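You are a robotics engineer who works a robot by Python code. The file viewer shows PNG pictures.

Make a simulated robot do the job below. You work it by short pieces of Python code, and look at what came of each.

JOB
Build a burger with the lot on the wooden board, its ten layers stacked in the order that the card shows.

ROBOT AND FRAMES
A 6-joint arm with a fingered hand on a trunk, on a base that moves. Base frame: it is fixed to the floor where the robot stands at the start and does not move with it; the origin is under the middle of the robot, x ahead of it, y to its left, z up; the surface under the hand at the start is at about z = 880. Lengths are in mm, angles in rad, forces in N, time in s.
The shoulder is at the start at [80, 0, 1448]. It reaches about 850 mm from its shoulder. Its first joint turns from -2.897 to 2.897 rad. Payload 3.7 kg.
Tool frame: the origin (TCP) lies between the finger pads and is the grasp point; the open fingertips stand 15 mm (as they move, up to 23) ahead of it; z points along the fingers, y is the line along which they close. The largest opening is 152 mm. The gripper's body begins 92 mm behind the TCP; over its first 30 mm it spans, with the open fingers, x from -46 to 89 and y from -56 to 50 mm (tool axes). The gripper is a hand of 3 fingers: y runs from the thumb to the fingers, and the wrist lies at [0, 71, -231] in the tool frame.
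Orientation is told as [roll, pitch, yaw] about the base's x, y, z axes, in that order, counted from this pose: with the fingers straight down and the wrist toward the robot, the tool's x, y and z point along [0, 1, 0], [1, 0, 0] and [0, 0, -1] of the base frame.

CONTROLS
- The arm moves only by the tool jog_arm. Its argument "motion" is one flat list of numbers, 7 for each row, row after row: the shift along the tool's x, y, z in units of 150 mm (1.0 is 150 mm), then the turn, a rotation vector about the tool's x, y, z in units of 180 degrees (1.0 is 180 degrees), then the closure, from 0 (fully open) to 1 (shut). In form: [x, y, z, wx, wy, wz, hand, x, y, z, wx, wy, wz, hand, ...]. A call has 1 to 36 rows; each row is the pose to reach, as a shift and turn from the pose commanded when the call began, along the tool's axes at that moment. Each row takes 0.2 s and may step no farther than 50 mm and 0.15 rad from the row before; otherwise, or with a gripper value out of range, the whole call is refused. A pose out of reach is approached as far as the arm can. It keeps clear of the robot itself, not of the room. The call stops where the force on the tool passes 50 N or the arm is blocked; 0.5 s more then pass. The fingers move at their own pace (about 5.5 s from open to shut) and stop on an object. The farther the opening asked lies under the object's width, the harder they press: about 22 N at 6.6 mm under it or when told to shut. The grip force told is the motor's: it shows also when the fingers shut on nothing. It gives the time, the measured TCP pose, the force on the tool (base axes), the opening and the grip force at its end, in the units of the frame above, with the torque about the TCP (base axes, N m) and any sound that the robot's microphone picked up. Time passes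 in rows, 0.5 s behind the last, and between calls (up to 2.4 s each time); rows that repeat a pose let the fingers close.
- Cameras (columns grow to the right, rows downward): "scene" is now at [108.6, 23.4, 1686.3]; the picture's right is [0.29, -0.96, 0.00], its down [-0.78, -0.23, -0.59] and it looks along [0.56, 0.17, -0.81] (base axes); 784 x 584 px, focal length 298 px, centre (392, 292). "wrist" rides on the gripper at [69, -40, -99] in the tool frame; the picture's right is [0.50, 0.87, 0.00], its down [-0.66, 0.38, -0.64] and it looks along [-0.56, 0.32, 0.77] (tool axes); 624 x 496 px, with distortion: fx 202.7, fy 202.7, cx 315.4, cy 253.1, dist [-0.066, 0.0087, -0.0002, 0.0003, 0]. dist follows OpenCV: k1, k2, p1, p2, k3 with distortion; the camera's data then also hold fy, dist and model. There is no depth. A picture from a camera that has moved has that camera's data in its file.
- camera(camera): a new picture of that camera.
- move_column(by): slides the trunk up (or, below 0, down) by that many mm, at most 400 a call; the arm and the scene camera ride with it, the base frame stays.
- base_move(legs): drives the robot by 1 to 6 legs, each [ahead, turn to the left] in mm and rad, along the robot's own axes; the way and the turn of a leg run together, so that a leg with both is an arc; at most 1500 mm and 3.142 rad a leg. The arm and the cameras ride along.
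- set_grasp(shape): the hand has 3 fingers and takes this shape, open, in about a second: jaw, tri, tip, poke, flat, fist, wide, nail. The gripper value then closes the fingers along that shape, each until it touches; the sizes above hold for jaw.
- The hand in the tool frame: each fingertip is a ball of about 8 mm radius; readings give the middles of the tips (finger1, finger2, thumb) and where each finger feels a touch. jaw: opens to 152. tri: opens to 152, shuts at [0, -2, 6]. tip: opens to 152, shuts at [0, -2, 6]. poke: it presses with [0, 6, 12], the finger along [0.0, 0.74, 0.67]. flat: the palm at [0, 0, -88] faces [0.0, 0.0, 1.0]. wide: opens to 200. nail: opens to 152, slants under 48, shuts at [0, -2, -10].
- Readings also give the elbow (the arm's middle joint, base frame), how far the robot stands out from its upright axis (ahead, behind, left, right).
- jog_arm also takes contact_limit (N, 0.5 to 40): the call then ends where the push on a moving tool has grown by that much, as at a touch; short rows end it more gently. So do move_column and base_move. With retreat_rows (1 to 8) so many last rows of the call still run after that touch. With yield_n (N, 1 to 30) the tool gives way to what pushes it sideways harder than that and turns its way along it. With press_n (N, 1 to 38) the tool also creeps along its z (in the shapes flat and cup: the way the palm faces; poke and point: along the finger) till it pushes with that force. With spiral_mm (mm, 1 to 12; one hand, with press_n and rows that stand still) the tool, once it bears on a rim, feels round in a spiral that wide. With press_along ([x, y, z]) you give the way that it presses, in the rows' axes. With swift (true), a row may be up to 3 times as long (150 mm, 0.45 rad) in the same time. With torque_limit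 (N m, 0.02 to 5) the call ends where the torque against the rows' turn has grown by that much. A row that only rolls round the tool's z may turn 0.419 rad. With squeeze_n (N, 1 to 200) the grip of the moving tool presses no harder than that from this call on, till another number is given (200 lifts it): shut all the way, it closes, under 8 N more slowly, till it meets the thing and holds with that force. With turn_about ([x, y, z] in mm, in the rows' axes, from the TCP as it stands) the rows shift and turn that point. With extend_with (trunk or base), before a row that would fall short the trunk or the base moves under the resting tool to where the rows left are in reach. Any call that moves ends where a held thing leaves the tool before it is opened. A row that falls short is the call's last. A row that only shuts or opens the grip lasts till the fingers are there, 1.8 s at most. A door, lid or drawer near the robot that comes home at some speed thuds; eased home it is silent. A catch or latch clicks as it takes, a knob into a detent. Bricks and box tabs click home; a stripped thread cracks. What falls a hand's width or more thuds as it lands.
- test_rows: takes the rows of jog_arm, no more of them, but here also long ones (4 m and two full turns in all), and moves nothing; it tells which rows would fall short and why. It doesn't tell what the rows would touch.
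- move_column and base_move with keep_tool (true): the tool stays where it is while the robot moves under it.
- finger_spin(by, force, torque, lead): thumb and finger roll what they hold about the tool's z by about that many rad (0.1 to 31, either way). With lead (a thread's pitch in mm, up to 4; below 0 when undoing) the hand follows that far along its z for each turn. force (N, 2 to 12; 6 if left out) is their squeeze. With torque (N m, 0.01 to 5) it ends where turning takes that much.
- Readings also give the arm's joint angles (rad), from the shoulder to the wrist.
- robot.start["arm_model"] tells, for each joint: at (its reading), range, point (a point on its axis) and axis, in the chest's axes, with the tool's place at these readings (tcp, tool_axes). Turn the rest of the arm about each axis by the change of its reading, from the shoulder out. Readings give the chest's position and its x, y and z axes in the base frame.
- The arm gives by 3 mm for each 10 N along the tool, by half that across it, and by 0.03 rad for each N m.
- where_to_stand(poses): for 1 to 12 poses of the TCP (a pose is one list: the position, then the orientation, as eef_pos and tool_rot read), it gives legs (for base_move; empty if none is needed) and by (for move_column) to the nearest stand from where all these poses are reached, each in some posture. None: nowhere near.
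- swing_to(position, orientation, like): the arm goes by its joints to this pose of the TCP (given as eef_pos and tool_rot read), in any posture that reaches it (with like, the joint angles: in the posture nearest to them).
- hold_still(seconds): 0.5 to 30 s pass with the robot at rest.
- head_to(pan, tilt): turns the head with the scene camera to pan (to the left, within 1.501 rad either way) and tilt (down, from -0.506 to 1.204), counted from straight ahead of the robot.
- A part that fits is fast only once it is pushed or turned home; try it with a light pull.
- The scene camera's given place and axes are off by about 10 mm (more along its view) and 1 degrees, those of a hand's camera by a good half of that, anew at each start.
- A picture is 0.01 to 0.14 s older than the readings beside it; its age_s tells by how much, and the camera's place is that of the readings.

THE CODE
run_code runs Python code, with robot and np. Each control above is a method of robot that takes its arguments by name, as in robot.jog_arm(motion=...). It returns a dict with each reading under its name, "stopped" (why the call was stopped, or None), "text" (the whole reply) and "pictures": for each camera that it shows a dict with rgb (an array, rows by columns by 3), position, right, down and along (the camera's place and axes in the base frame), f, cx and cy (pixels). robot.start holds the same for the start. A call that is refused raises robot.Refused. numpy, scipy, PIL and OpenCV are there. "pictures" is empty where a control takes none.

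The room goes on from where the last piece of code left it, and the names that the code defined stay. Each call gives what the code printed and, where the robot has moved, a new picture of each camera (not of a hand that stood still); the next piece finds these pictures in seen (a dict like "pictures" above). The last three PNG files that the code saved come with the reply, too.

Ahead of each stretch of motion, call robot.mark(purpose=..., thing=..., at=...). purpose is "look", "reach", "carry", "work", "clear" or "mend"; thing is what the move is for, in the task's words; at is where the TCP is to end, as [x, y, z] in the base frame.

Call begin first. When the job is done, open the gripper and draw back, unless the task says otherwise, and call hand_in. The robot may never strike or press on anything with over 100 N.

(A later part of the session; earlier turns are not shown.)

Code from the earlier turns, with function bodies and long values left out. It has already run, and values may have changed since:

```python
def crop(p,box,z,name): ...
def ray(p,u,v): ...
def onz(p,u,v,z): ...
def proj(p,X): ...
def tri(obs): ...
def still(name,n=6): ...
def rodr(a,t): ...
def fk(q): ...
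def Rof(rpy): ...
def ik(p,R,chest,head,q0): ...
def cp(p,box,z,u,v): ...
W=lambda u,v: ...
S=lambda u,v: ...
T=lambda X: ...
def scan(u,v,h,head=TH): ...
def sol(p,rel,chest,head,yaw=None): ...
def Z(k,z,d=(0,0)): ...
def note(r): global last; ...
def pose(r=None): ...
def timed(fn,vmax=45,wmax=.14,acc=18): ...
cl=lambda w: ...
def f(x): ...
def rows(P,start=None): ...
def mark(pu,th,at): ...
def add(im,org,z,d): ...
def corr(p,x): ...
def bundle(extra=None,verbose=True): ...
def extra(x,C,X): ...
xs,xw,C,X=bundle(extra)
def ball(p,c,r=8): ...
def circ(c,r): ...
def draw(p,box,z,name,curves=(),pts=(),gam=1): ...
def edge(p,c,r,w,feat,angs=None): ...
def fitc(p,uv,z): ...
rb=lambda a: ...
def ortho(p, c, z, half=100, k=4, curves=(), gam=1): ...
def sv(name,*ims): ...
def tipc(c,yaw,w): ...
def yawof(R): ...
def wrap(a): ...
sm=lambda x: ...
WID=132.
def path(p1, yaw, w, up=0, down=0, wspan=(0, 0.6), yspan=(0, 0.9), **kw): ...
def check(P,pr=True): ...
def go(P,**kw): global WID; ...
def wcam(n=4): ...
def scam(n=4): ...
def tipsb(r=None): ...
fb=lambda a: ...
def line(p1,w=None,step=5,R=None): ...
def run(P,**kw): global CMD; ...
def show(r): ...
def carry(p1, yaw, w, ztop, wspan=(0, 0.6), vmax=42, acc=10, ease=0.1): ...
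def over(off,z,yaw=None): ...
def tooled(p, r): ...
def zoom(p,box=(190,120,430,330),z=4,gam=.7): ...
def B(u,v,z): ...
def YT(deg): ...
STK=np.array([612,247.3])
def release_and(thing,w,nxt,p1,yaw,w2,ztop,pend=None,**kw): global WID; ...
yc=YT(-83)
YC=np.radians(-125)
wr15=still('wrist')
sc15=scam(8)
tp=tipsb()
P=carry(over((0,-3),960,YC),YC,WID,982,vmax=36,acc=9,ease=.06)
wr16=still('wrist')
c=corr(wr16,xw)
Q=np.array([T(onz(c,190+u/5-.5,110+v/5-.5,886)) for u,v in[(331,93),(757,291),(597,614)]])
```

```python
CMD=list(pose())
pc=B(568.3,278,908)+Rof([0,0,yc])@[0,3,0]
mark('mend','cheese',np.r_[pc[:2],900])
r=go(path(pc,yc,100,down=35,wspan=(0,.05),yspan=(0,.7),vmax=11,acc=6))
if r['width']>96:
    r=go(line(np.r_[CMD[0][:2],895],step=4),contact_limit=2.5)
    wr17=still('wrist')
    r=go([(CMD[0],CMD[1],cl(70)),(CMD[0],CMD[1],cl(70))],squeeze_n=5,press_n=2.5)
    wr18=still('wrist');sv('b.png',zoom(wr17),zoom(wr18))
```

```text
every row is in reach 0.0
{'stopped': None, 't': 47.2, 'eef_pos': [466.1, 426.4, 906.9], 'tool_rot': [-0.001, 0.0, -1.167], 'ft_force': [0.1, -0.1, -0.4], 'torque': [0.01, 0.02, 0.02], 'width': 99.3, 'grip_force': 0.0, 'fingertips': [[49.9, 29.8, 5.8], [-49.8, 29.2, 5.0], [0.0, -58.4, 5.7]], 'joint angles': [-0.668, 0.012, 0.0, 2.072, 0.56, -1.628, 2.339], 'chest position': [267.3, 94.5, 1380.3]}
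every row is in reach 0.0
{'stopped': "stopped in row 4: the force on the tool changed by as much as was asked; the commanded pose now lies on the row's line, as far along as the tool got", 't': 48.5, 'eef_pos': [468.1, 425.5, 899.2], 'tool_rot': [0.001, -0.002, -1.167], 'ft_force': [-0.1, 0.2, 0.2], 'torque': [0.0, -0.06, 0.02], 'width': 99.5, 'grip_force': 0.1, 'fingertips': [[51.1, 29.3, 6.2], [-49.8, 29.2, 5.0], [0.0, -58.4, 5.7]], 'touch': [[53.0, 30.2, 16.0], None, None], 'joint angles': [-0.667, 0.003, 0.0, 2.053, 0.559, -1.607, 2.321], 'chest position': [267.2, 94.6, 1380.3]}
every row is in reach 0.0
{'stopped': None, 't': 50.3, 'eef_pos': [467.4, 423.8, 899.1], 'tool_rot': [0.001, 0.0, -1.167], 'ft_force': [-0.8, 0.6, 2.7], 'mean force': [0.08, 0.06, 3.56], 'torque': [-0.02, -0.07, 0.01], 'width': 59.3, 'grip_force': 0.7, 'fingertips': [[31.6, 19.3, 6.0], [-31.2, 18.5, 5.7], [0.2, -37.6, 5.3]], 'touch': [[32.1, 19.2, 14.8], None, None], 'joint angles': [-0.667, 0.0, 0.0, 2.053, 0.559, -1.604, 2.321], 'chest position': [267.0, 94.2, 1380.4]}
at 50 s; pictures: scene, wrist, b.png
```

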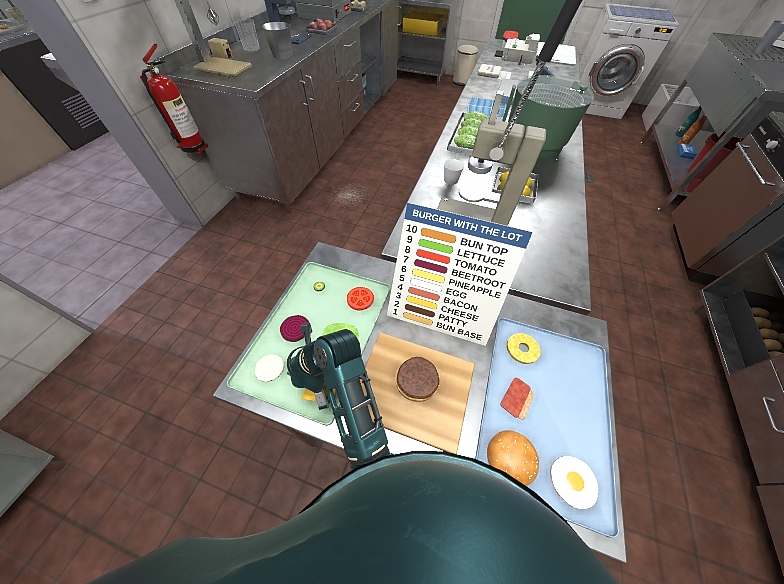

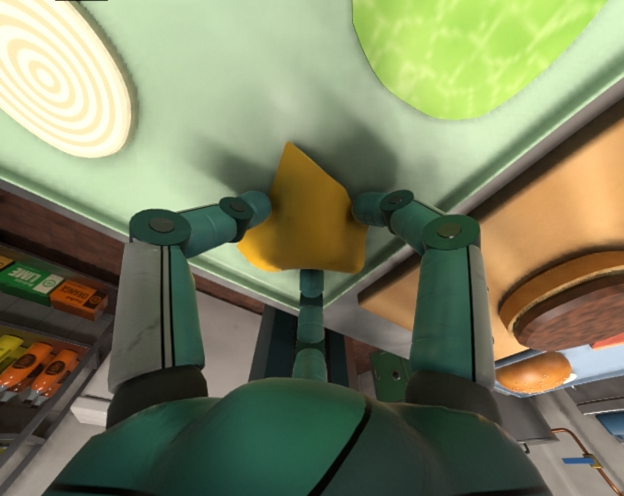

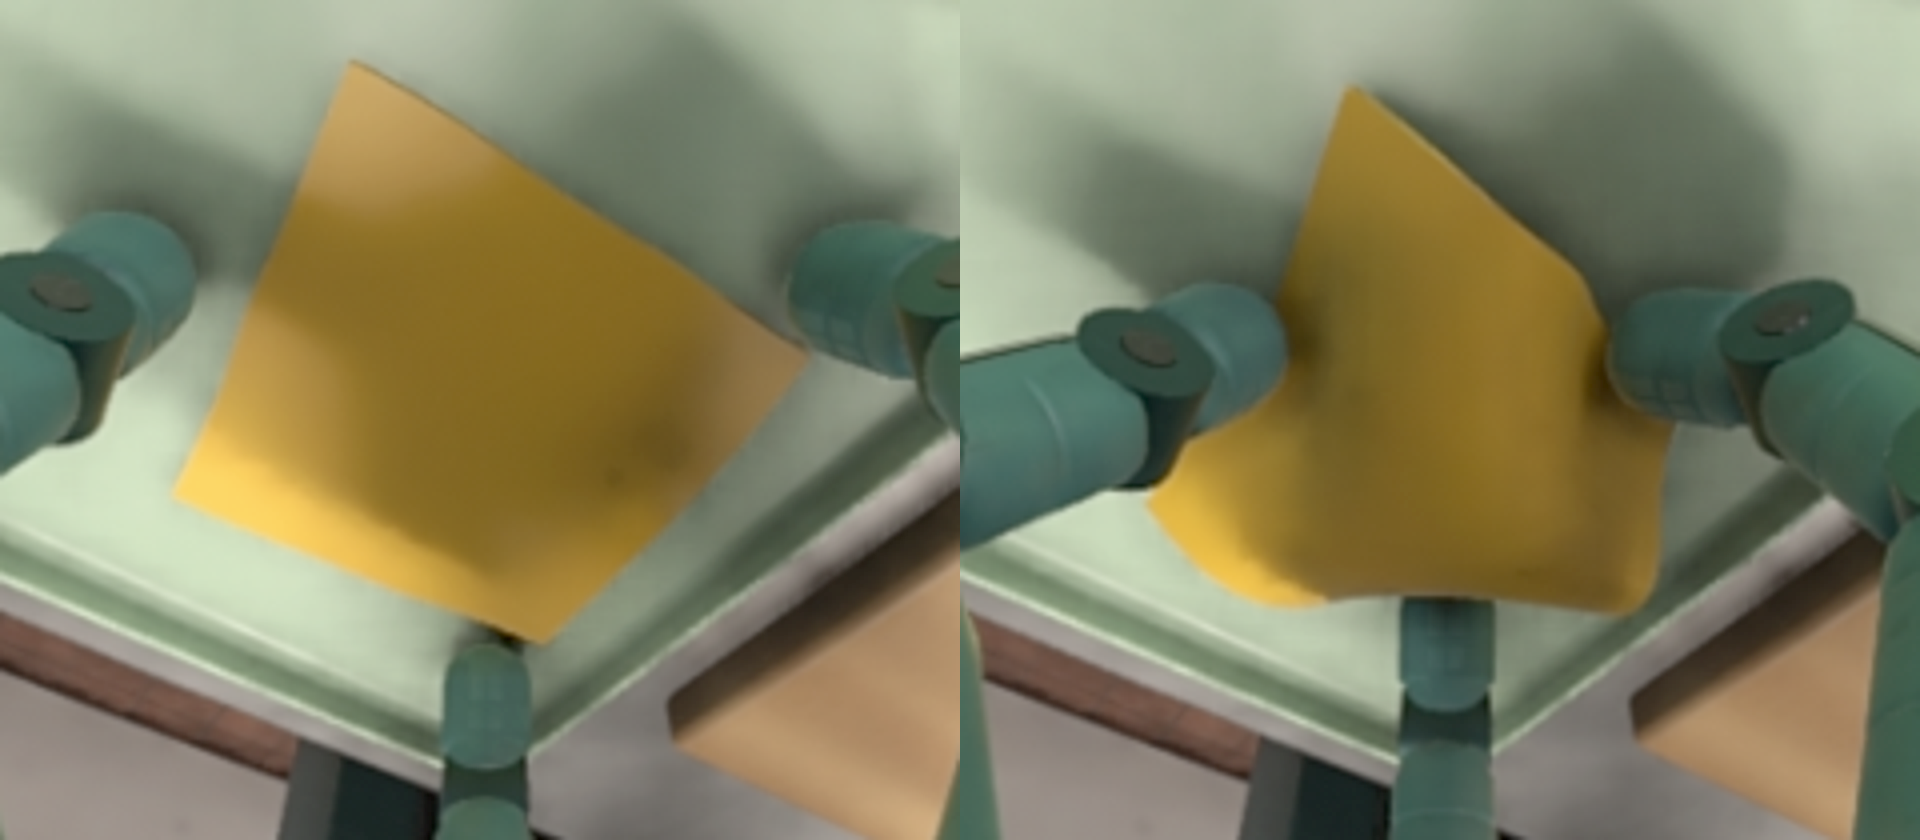

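```python
p=CMD[0]+[0,0,2]
r=go([(p,CMD[1],cl(50)),(p,CMD[1],cl(20)),(p,CMD[1],1.0)],squeeze_n=5)
wr19=still('wrist');sv('b.png',zoom(wr19,(230,110,400,300),6,.8))
```

```text
every row is in reach 0.0
{'stopped': None, 't': 51.6, 'eef_pos': [465.5, 425.4, 900.0], 'tool_rot': [-0.001, 0.0, -1.167], 'ft_force': [-0.3, 0.7, -0.4], 'mean force': [0.19, -0.45, 0.14], 'torque': [-0.01, -0.02, 0.0], 'width': 42.0, 'grip_force': 4.9, 'fingertips': [[21.7, 13.3, 3.9], [-19.9, 12.3, 3.8], [-0.5, -26.9, 4.7]], 'joint angles': [-0.667, 0.002, 0.0, 2.056, 0.56, -1.609, 2.325], 'chest position': [267.2, 94.6, 1380.3]}
at 52 s; pictures: scene, wrist, b.png
```

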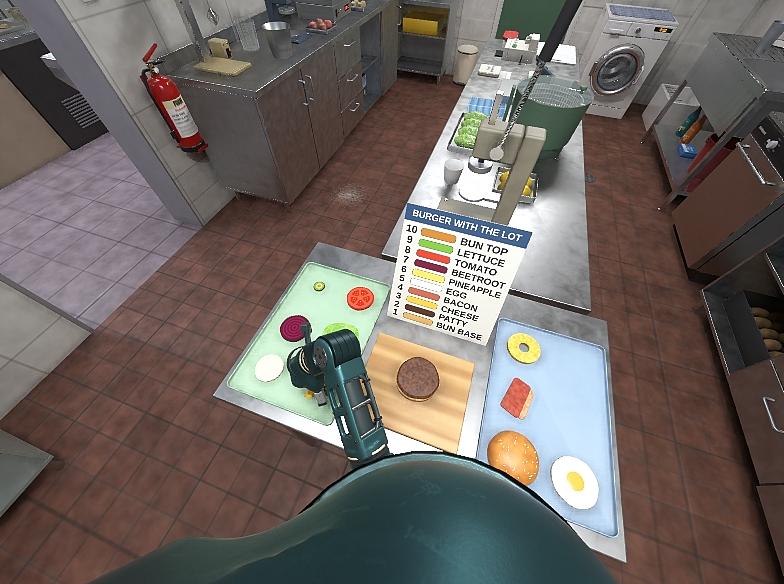

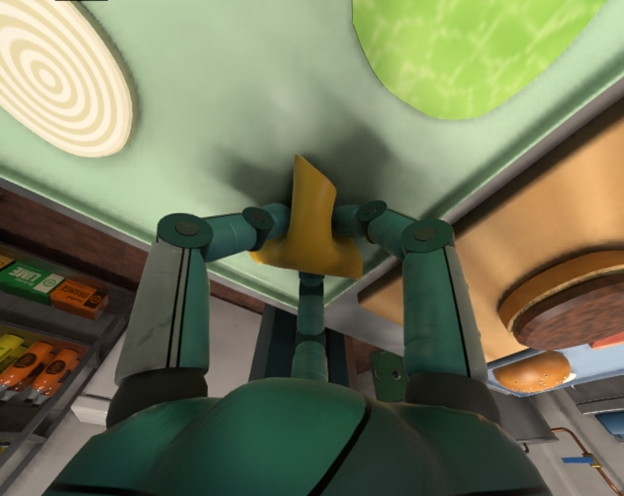

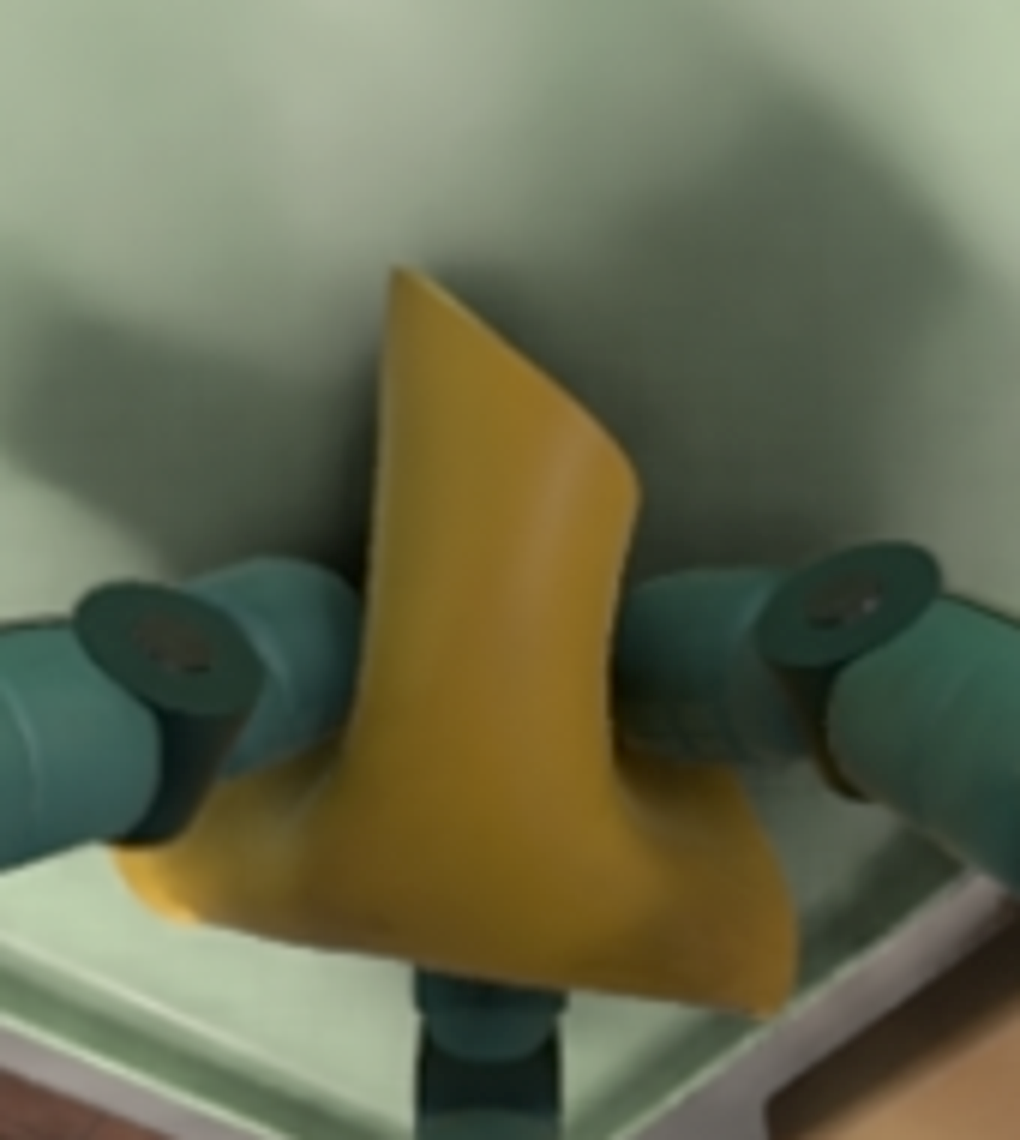

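```python
r=note(robot.hold_still(seconds=1.0))
wr19=still('wrist');sv('b.png',zoom(wr19,(230,110,400,300),6,.8))
```

```text
{'stopped': None, 't': 53.0, 'eef_pos': [465.5, 425.5, 900.0], 'tool_rot': [-0.001, 0.0, -1.167], 'ft_force': [0.2, 0.2, 0.0], 'mean force': [0.17, -0.06, 0.0], 'torque': [0.02, 0.01, -0.02], 'width': 26.1, 'grip_force': 5.0, 'fingertips': [[15.3, 8.5, 3.6], [-13.5, 8.2, 3.4], [0.2, -18.3, 4.4]], 'joint angles': [-0.667, 0.002, 0.0, 2.056, 0.56, -1.609, 2.325], 'chest position': [267.2, 94.5, 1380.3]}
at 53 s; pictures: scene, wrist, b.png
```

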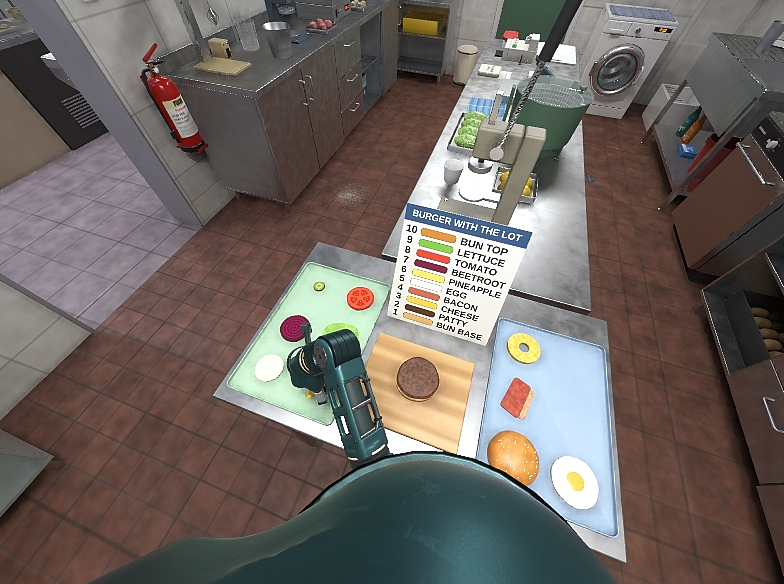

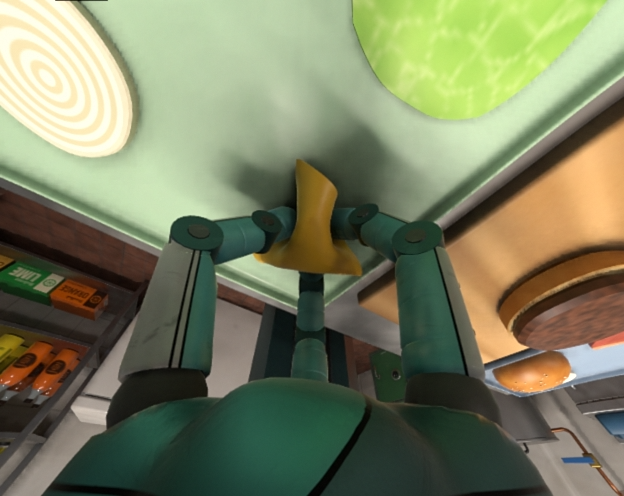

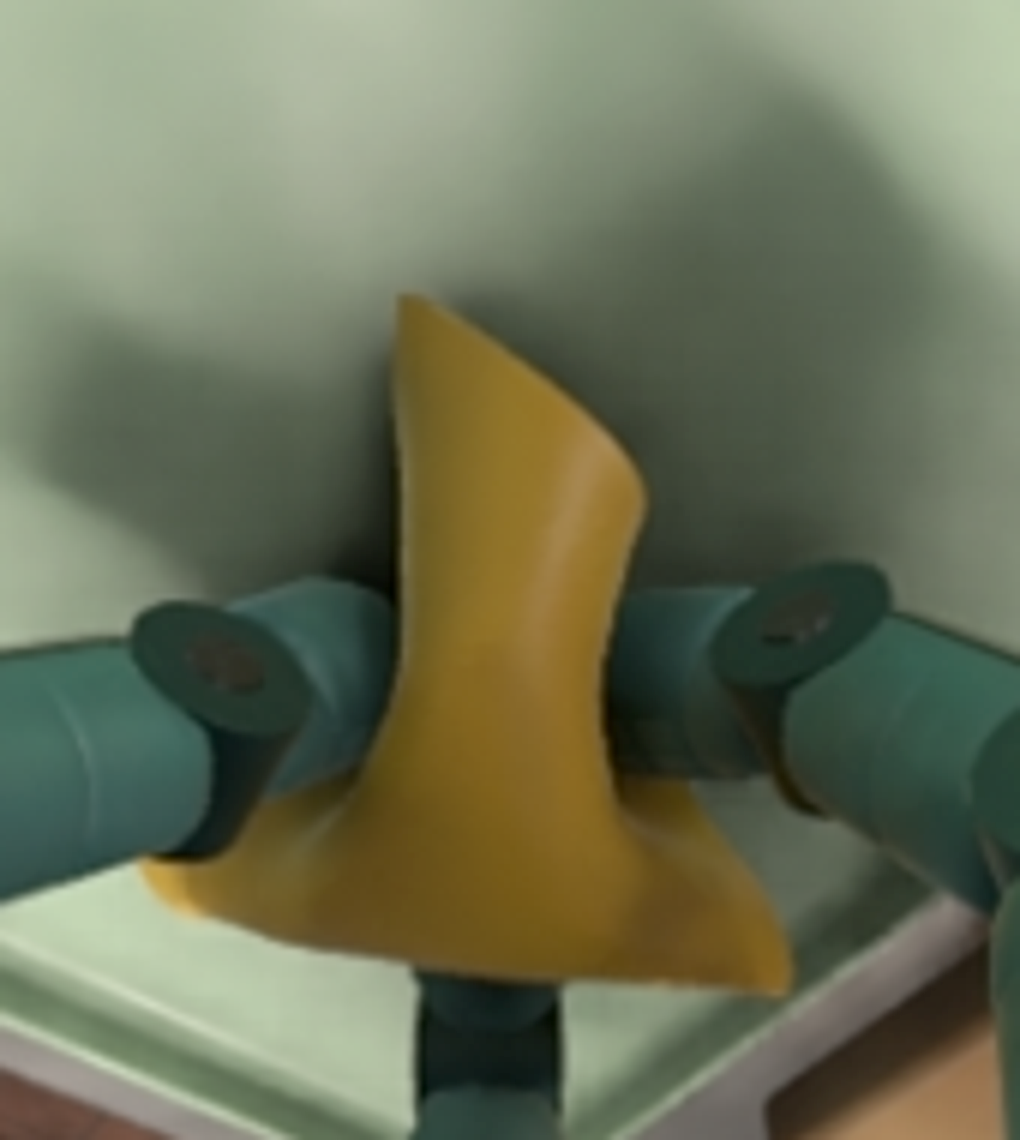

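```python
mark('carry','cheese',over((0,-2),945,YC))
r=go(carry(over((0,-2),956,YC),YC,0,975,vmax=34,acc=7,ease=.12))
wr20=still('wrist');c=corr(wr20,xw)
draw(c,(190,110,430,330),5,'b.png',[circ(np.r_[STK,927],46)],gam=.7)
```

```text
every row is in reach 0.0
{'stopped': None, 't': 56.2, 'eef_pos': [608.8, 245.8, 954.7], 'tool_rot': [-0.004, -0.001, -2.18], 'ft_force': [0.2, 0.8, -0.3], 'torque': [-0.02, 0.0, 0.0], 'width': 17.1, 'grip_force': 4.9, 'fingertips': [[9.4, 5.9, 3.5], [-10.2, 4.8, 3.6], [-0.5, -13.0, 4.4]], 'joint angles': [0.049, -0.049, 0.0, 2.347, 0.417, -1.709, 2.656], 'chest position': [267.2, 94.6, 1380.3]}
at 56 s; pictures: scene, wrist, b.png
```

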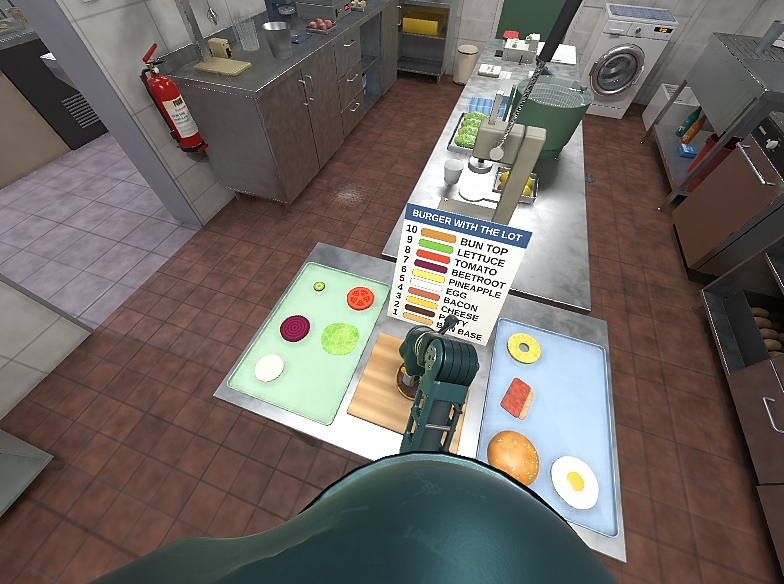

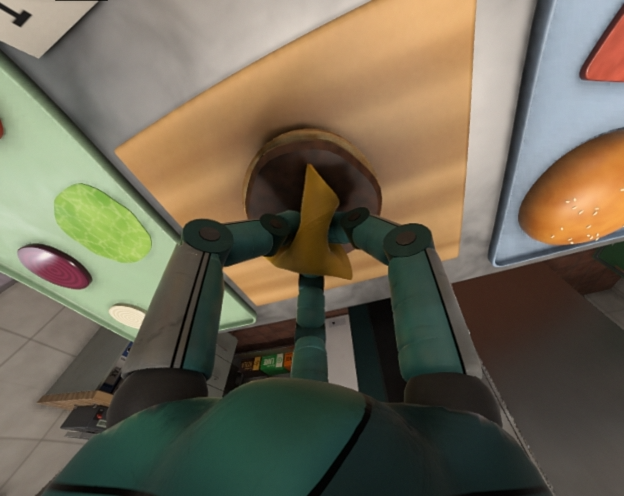

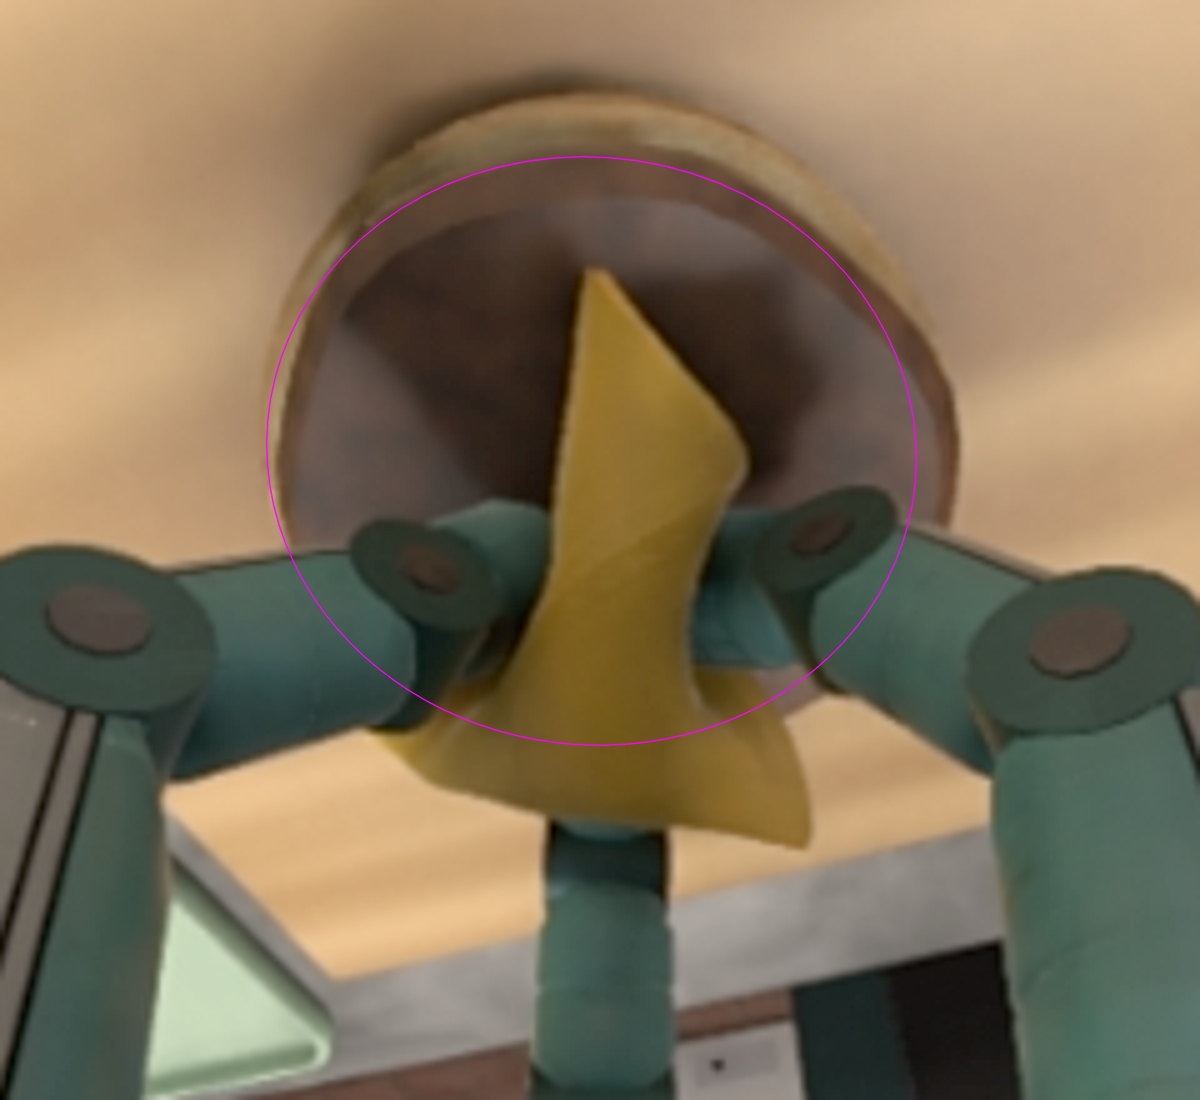

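```python
STK=np.array([611.5,246.3])
p=over((0,-2),948.5,YC)
P=line(p,step=4)+[(p,CMD[1],cl(55)),(p,CMD[1],cl(88))]
r=go(P)
wr21=still('wrist');c=corr(wr21,xw)
draw(c,(190,110,430,330),5,'b.png',gam=.7)
sc21=scam()
sv('a.png',ortho(c,np.r_[STK,0],931,80,5,gam=.7),ortho(sc21,B(704,-172,0),888,80,5))
```

```text
every row is in reach 0.0
{'stopped': None, 't': 58.3, 'eef_pos': [608.1, 245.0, 946.7], 'tool_rot': [-0.002, -0.001, -2.18], 'ft_force': [-0.9, -0.6, 0.2], 'mean force': [-0.01, 0.06, 0.24], 'torque': [-0.02, 0.01, 0.0], 'width': 87.1, 'grip_force': 0.0, 'fingertips': [[44.6, 25.6, 6.3], [-44.7, 26.1, 5.7], [0.7, -52.4, 6.0]], 'joint angles': [0.052, -0.066, 0.0, 2.33, 0.417, -1.676, 2.637], 'chest position': [267.2, 94.5, 1380.3]}
at 59 s; pictures: scene, wrist, b.png, a.png
```

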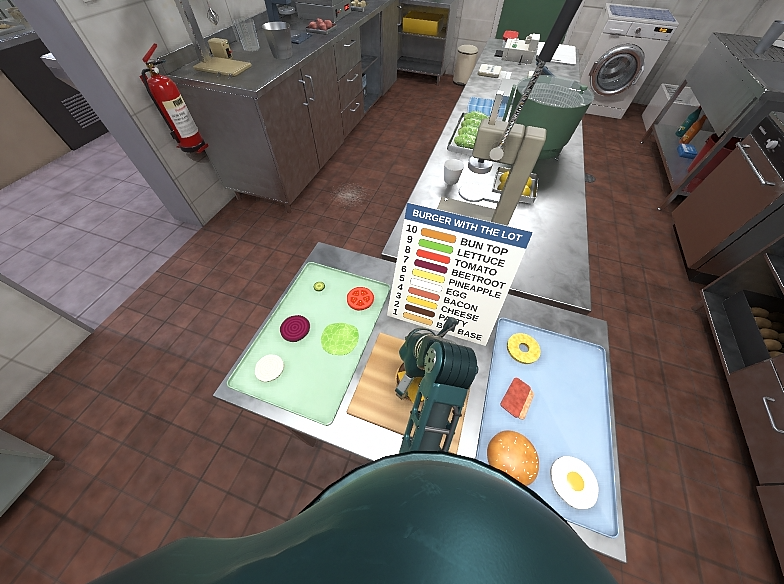

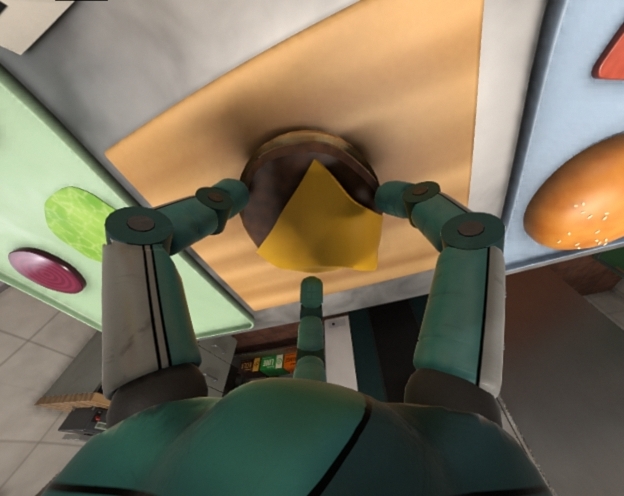

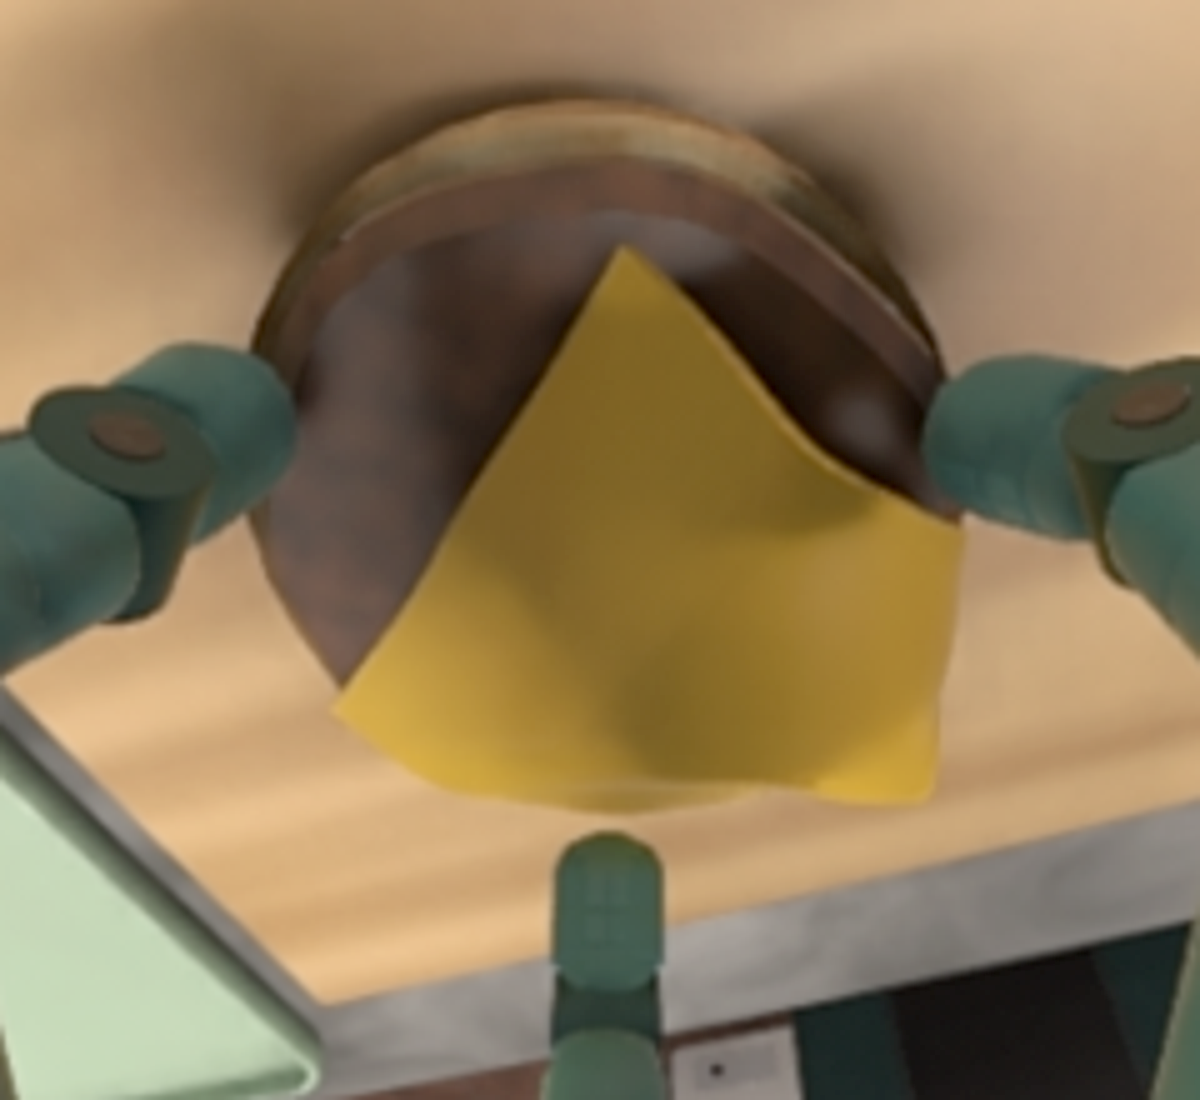

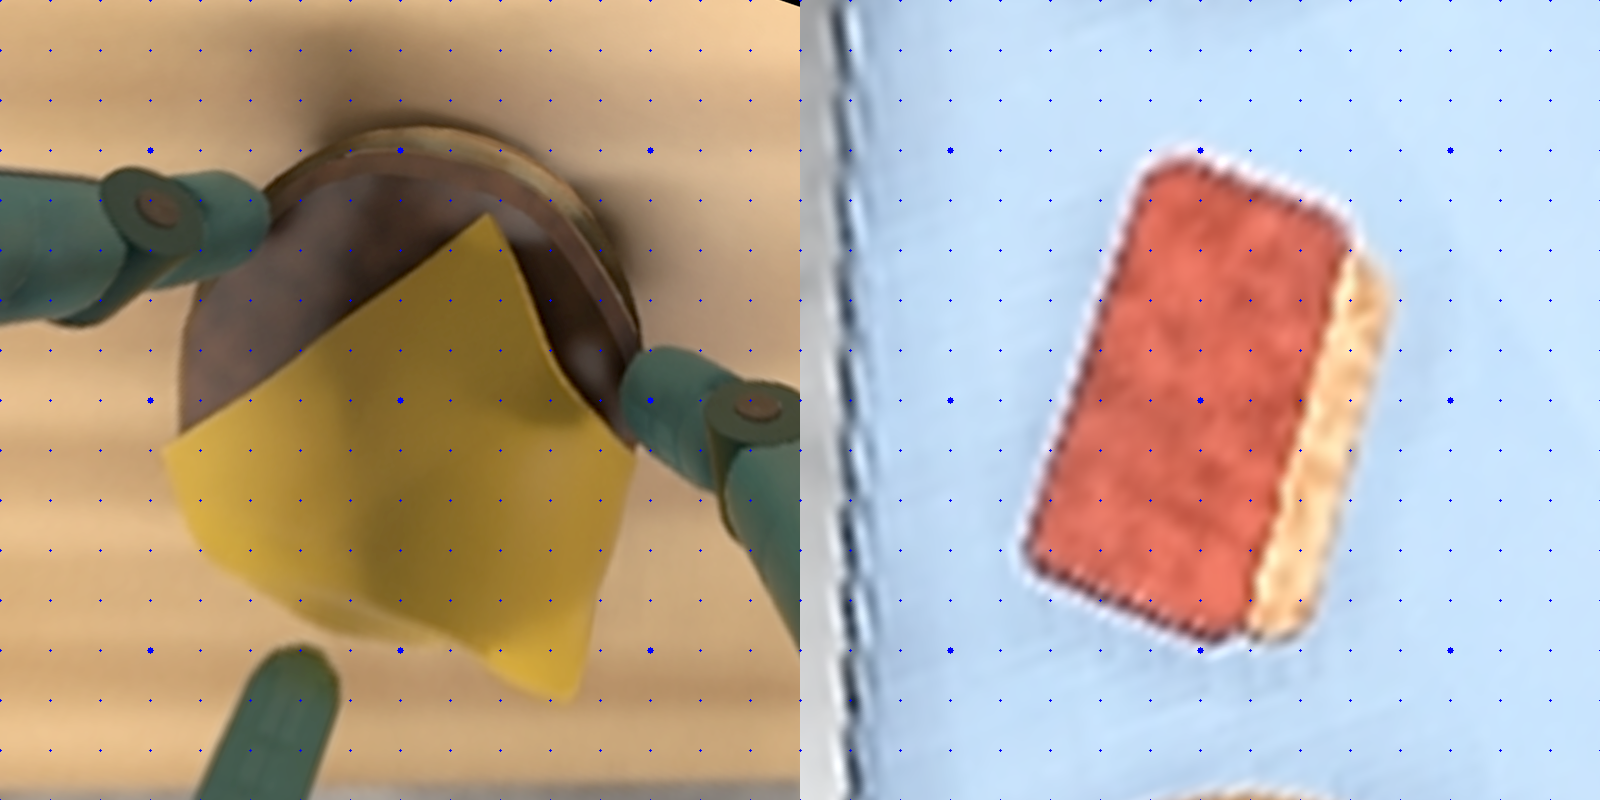

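```python
c=wcam(8);cs=scam(8)
draw(c,(225,115,405,295),6,'b.png',gam=.8)
draw(cs,(380,345,450,415),14,'a.png',[circ(np.r_[STK,928],46)],gam=.7)
```

```text
at 59 s; pictures: b.png, a.png
```

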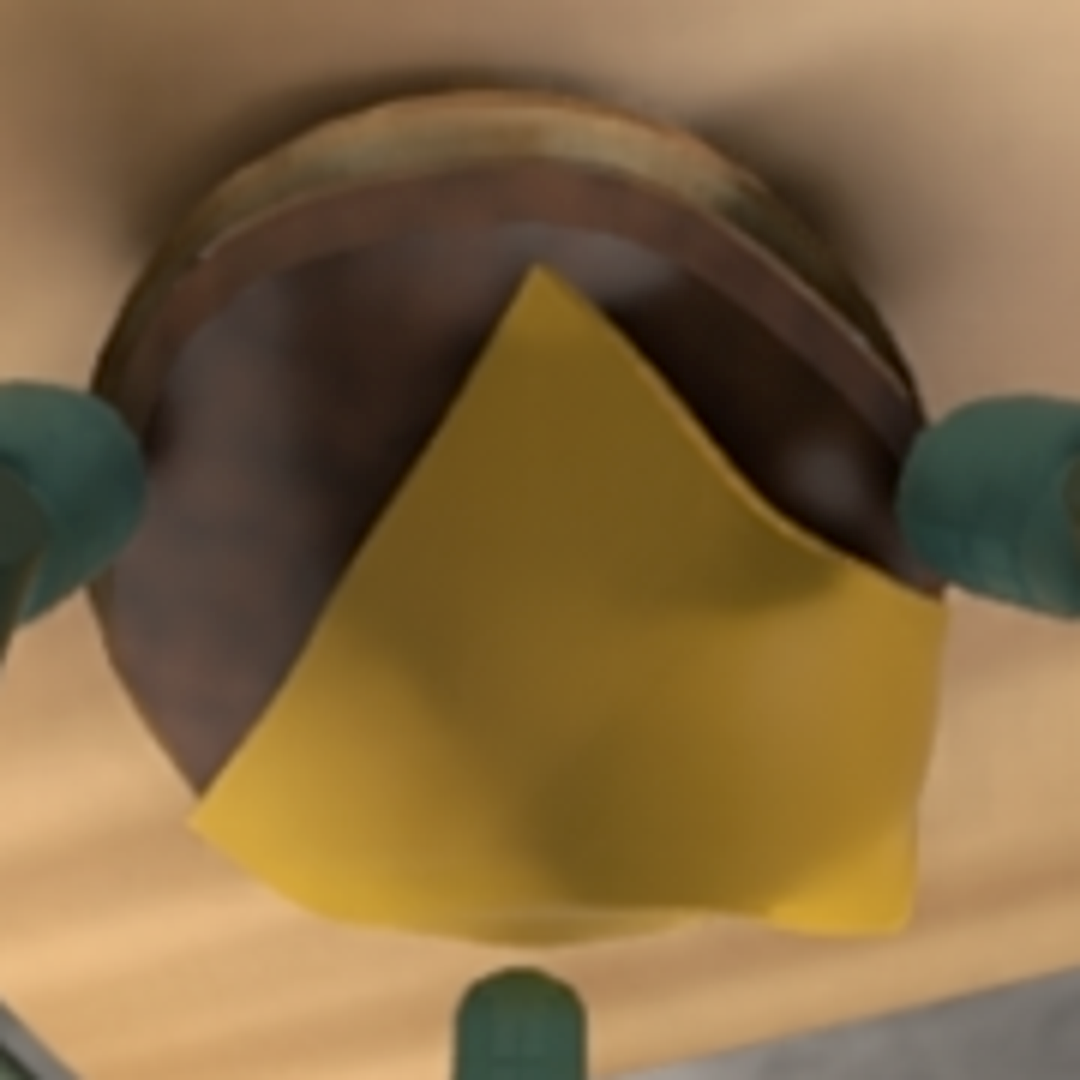

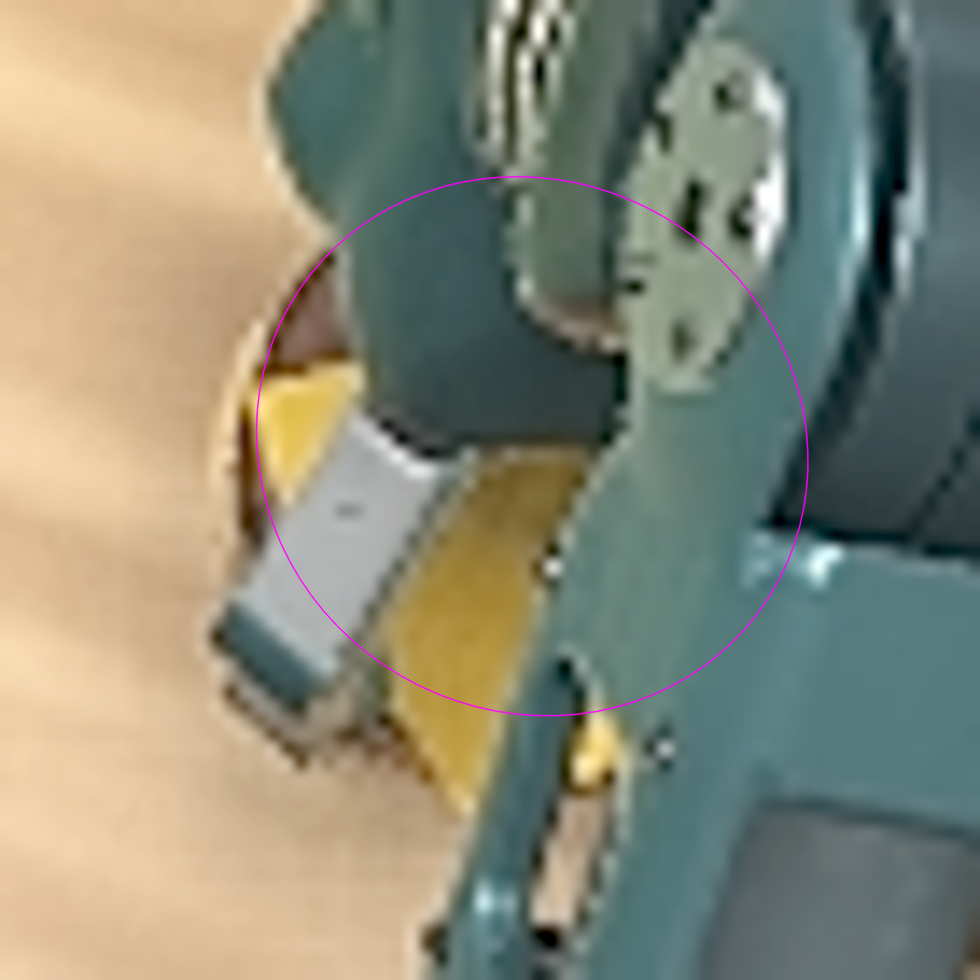

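```python
S3=np.r_[STK,0]
pt=S3+B(4,4,953)-Rof([0,0,YC])@[0,-54,0]
mark('mend','cheese',pt+B(17.5,7,-7))
r=go(path(pt,YC,88,up=20,down=10,yspan=(.1,.9),acc=7))
r=go(line(CMD[0]-[0,0,12],step=2),contact_limit=1.0)
c=wcam();sv('a.png',ortho(c,S3,931,80,5,gam=.7,curves=[circ(t,8) for t in tipsb()]))
```

```text
every row is in reach 0.0
{'stopped': None, 't': 60.1, 'eef_pos': [581.9, 207.0, 949.8], 'tool_rot': [-0.002, -0.001, -2.18], 'ft_force': [1.5, 0.4, -0.9], 'torque': [0.0, 0.0, 0.01], 'width': 87.2, 'grip_force': 0.0, 'fingertips': [[44.9, 25.8, 5.3], [-44.7, 26.1, 5.7], [0.7, -52.4, 6.0]], 'joint angles': [0.194, -0.162, 0.0, 2.442, 0.497, -1.738, 2.546], 'chest position': [267.3, 94.5, 1380.3]}
every row is in reach 0.0
{'stopped': "stopped in row 5: the force on the tool changed by as much as was asked; the commanded pose now lies on the row's line, as far along as the tool got", 't': 61.6, 'eef_pos': [581.7, 206.9, 946.9], 'tool_rot': [-0.002, 0.0, -2.18], 'ft_force': [-0.7, 0.3, 0.5], 'torque': [0.01, -0.01, 0.0], 'width': 87.2, 'grip_force': 0.1, 'fingertips': [[44.9, 25.8, 5.3], [-44.7, 26.1, 5.7], [0.7, -52.4, 6.0]], 'joint angles': [0.194, -0.173, 0.0, 2.429, 0.496, -1.717, 2.536], 'chest position': [267.1, 94.4, 1380.3]}
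at 62 s; pictures: scene, wrist, a.png
```

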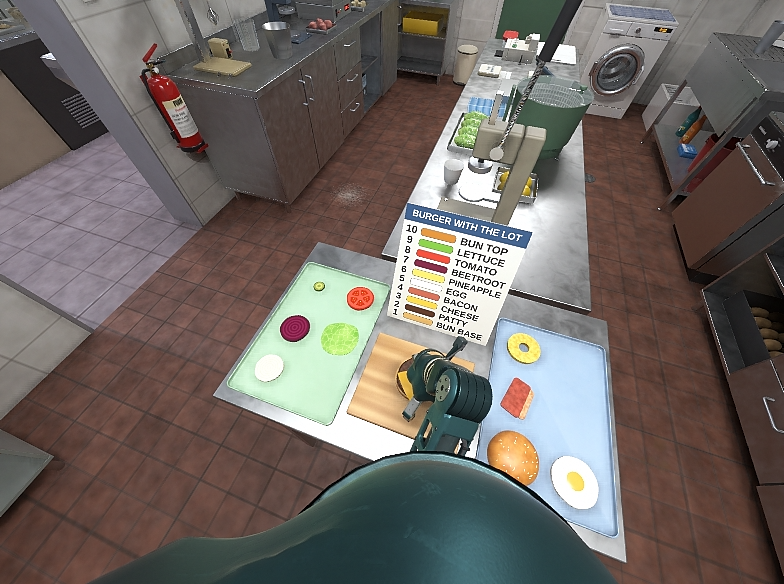

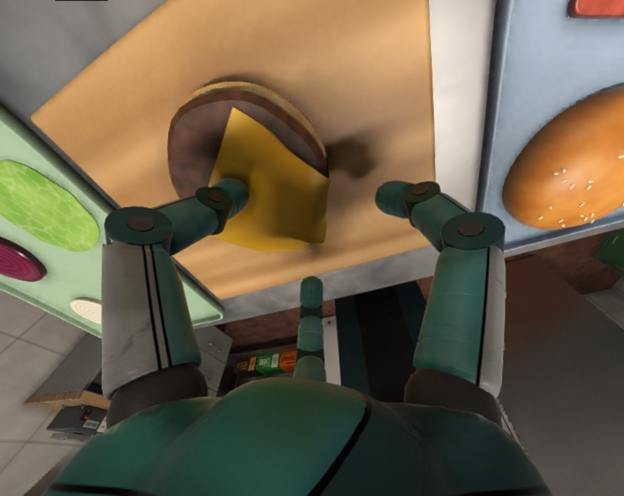

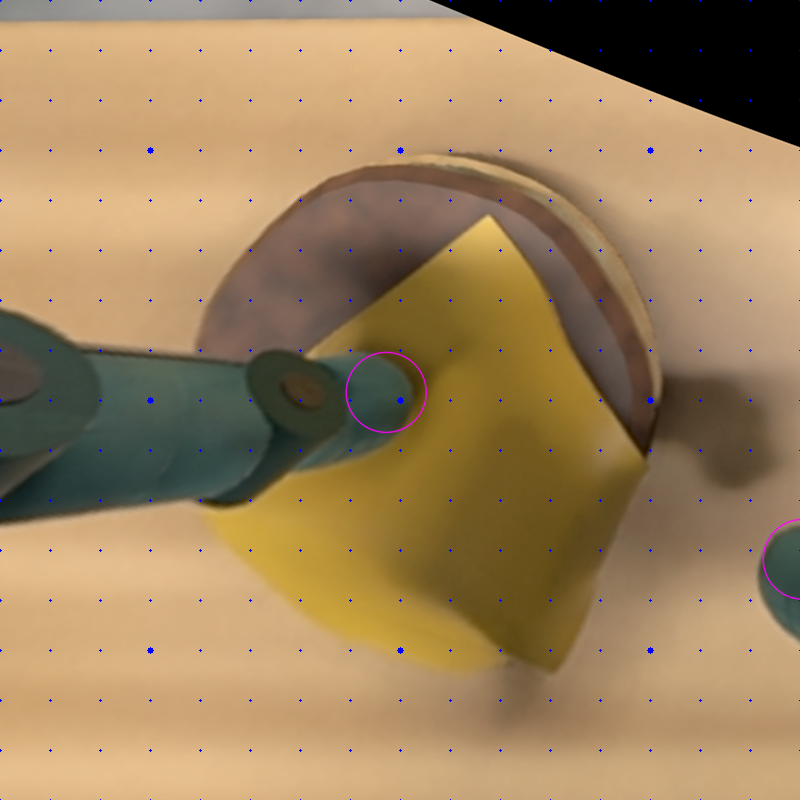

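```python
r=go(line(CMD[0]+B(19,9,0),step=3.5),press_n=1)
c=wcam();sv('a.png',ortho(c,S3,931,80,5,gam=.7,curves=[circ(t,8) for t in tipsb()]))
```

```text
every row is in reach 0.0
{'stopped': None, 't': 63.4, 'eef_pos': [597.4, 220.7, 946.1], 'tool_rot': [-0.002, 0.0, -2.18], 'ft_force': [-0.2, 0.7, 0.5], 'torque': [0.01, 0.0, 0.0], 'width': 87.9, 'grip_force': 0.0, 'fingertips': [[44.9, 25.8, 5.3], [-44.7, 26.1, 5.7], [-0.1, -52.8, 6.6]], 'joint angles': [0.143, -0.117, 0.0, 2.377, 0.468, -1.703, 2.573], 'chest position': [267.2, 94.4, 1380.3]}
at 63 s; pictures: scene, wrist, a.png
```

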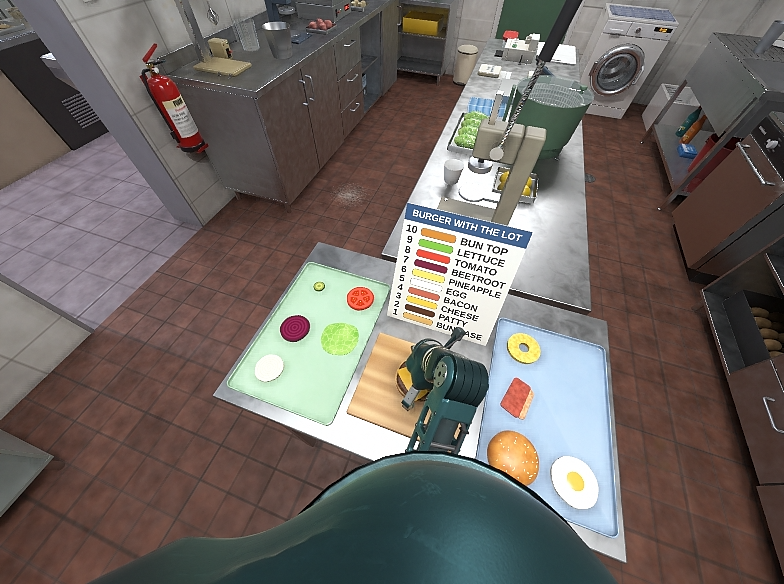

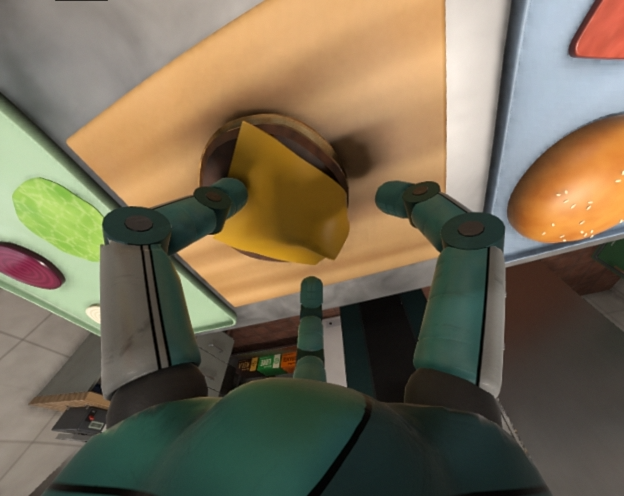

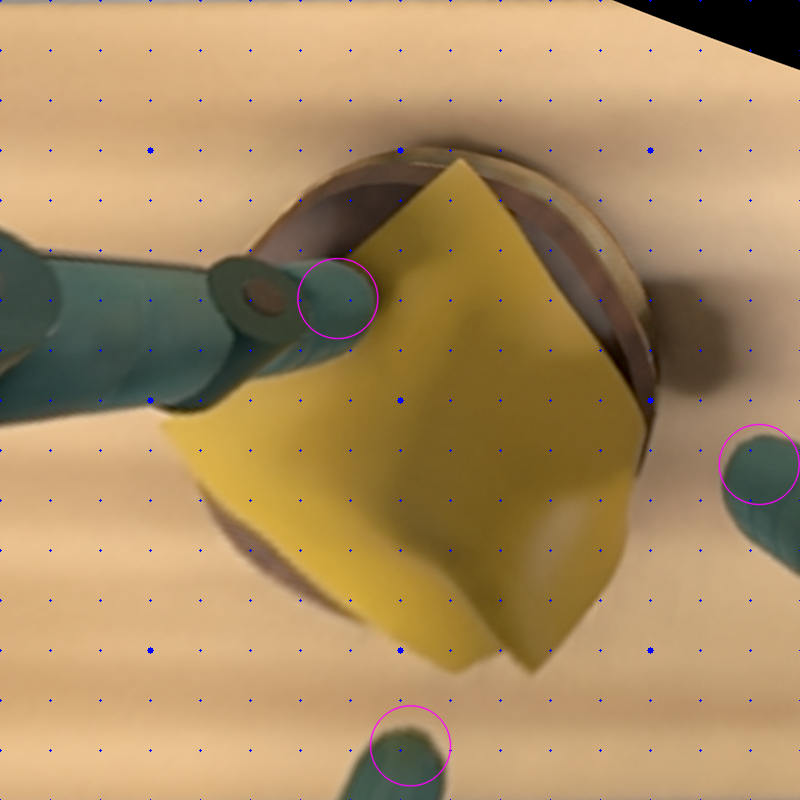

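```python
c22=wcam(10);cs=scam(8)
draw(c22,(250,150,380,280),8,'b.png',gam=.75)
draw(cs,(380,345,450,415),14,'a.png',[circ(np.r_[STK,928],46)],gam=.7)
```

```text
at 63 s; pictures: b.png, a.png
```

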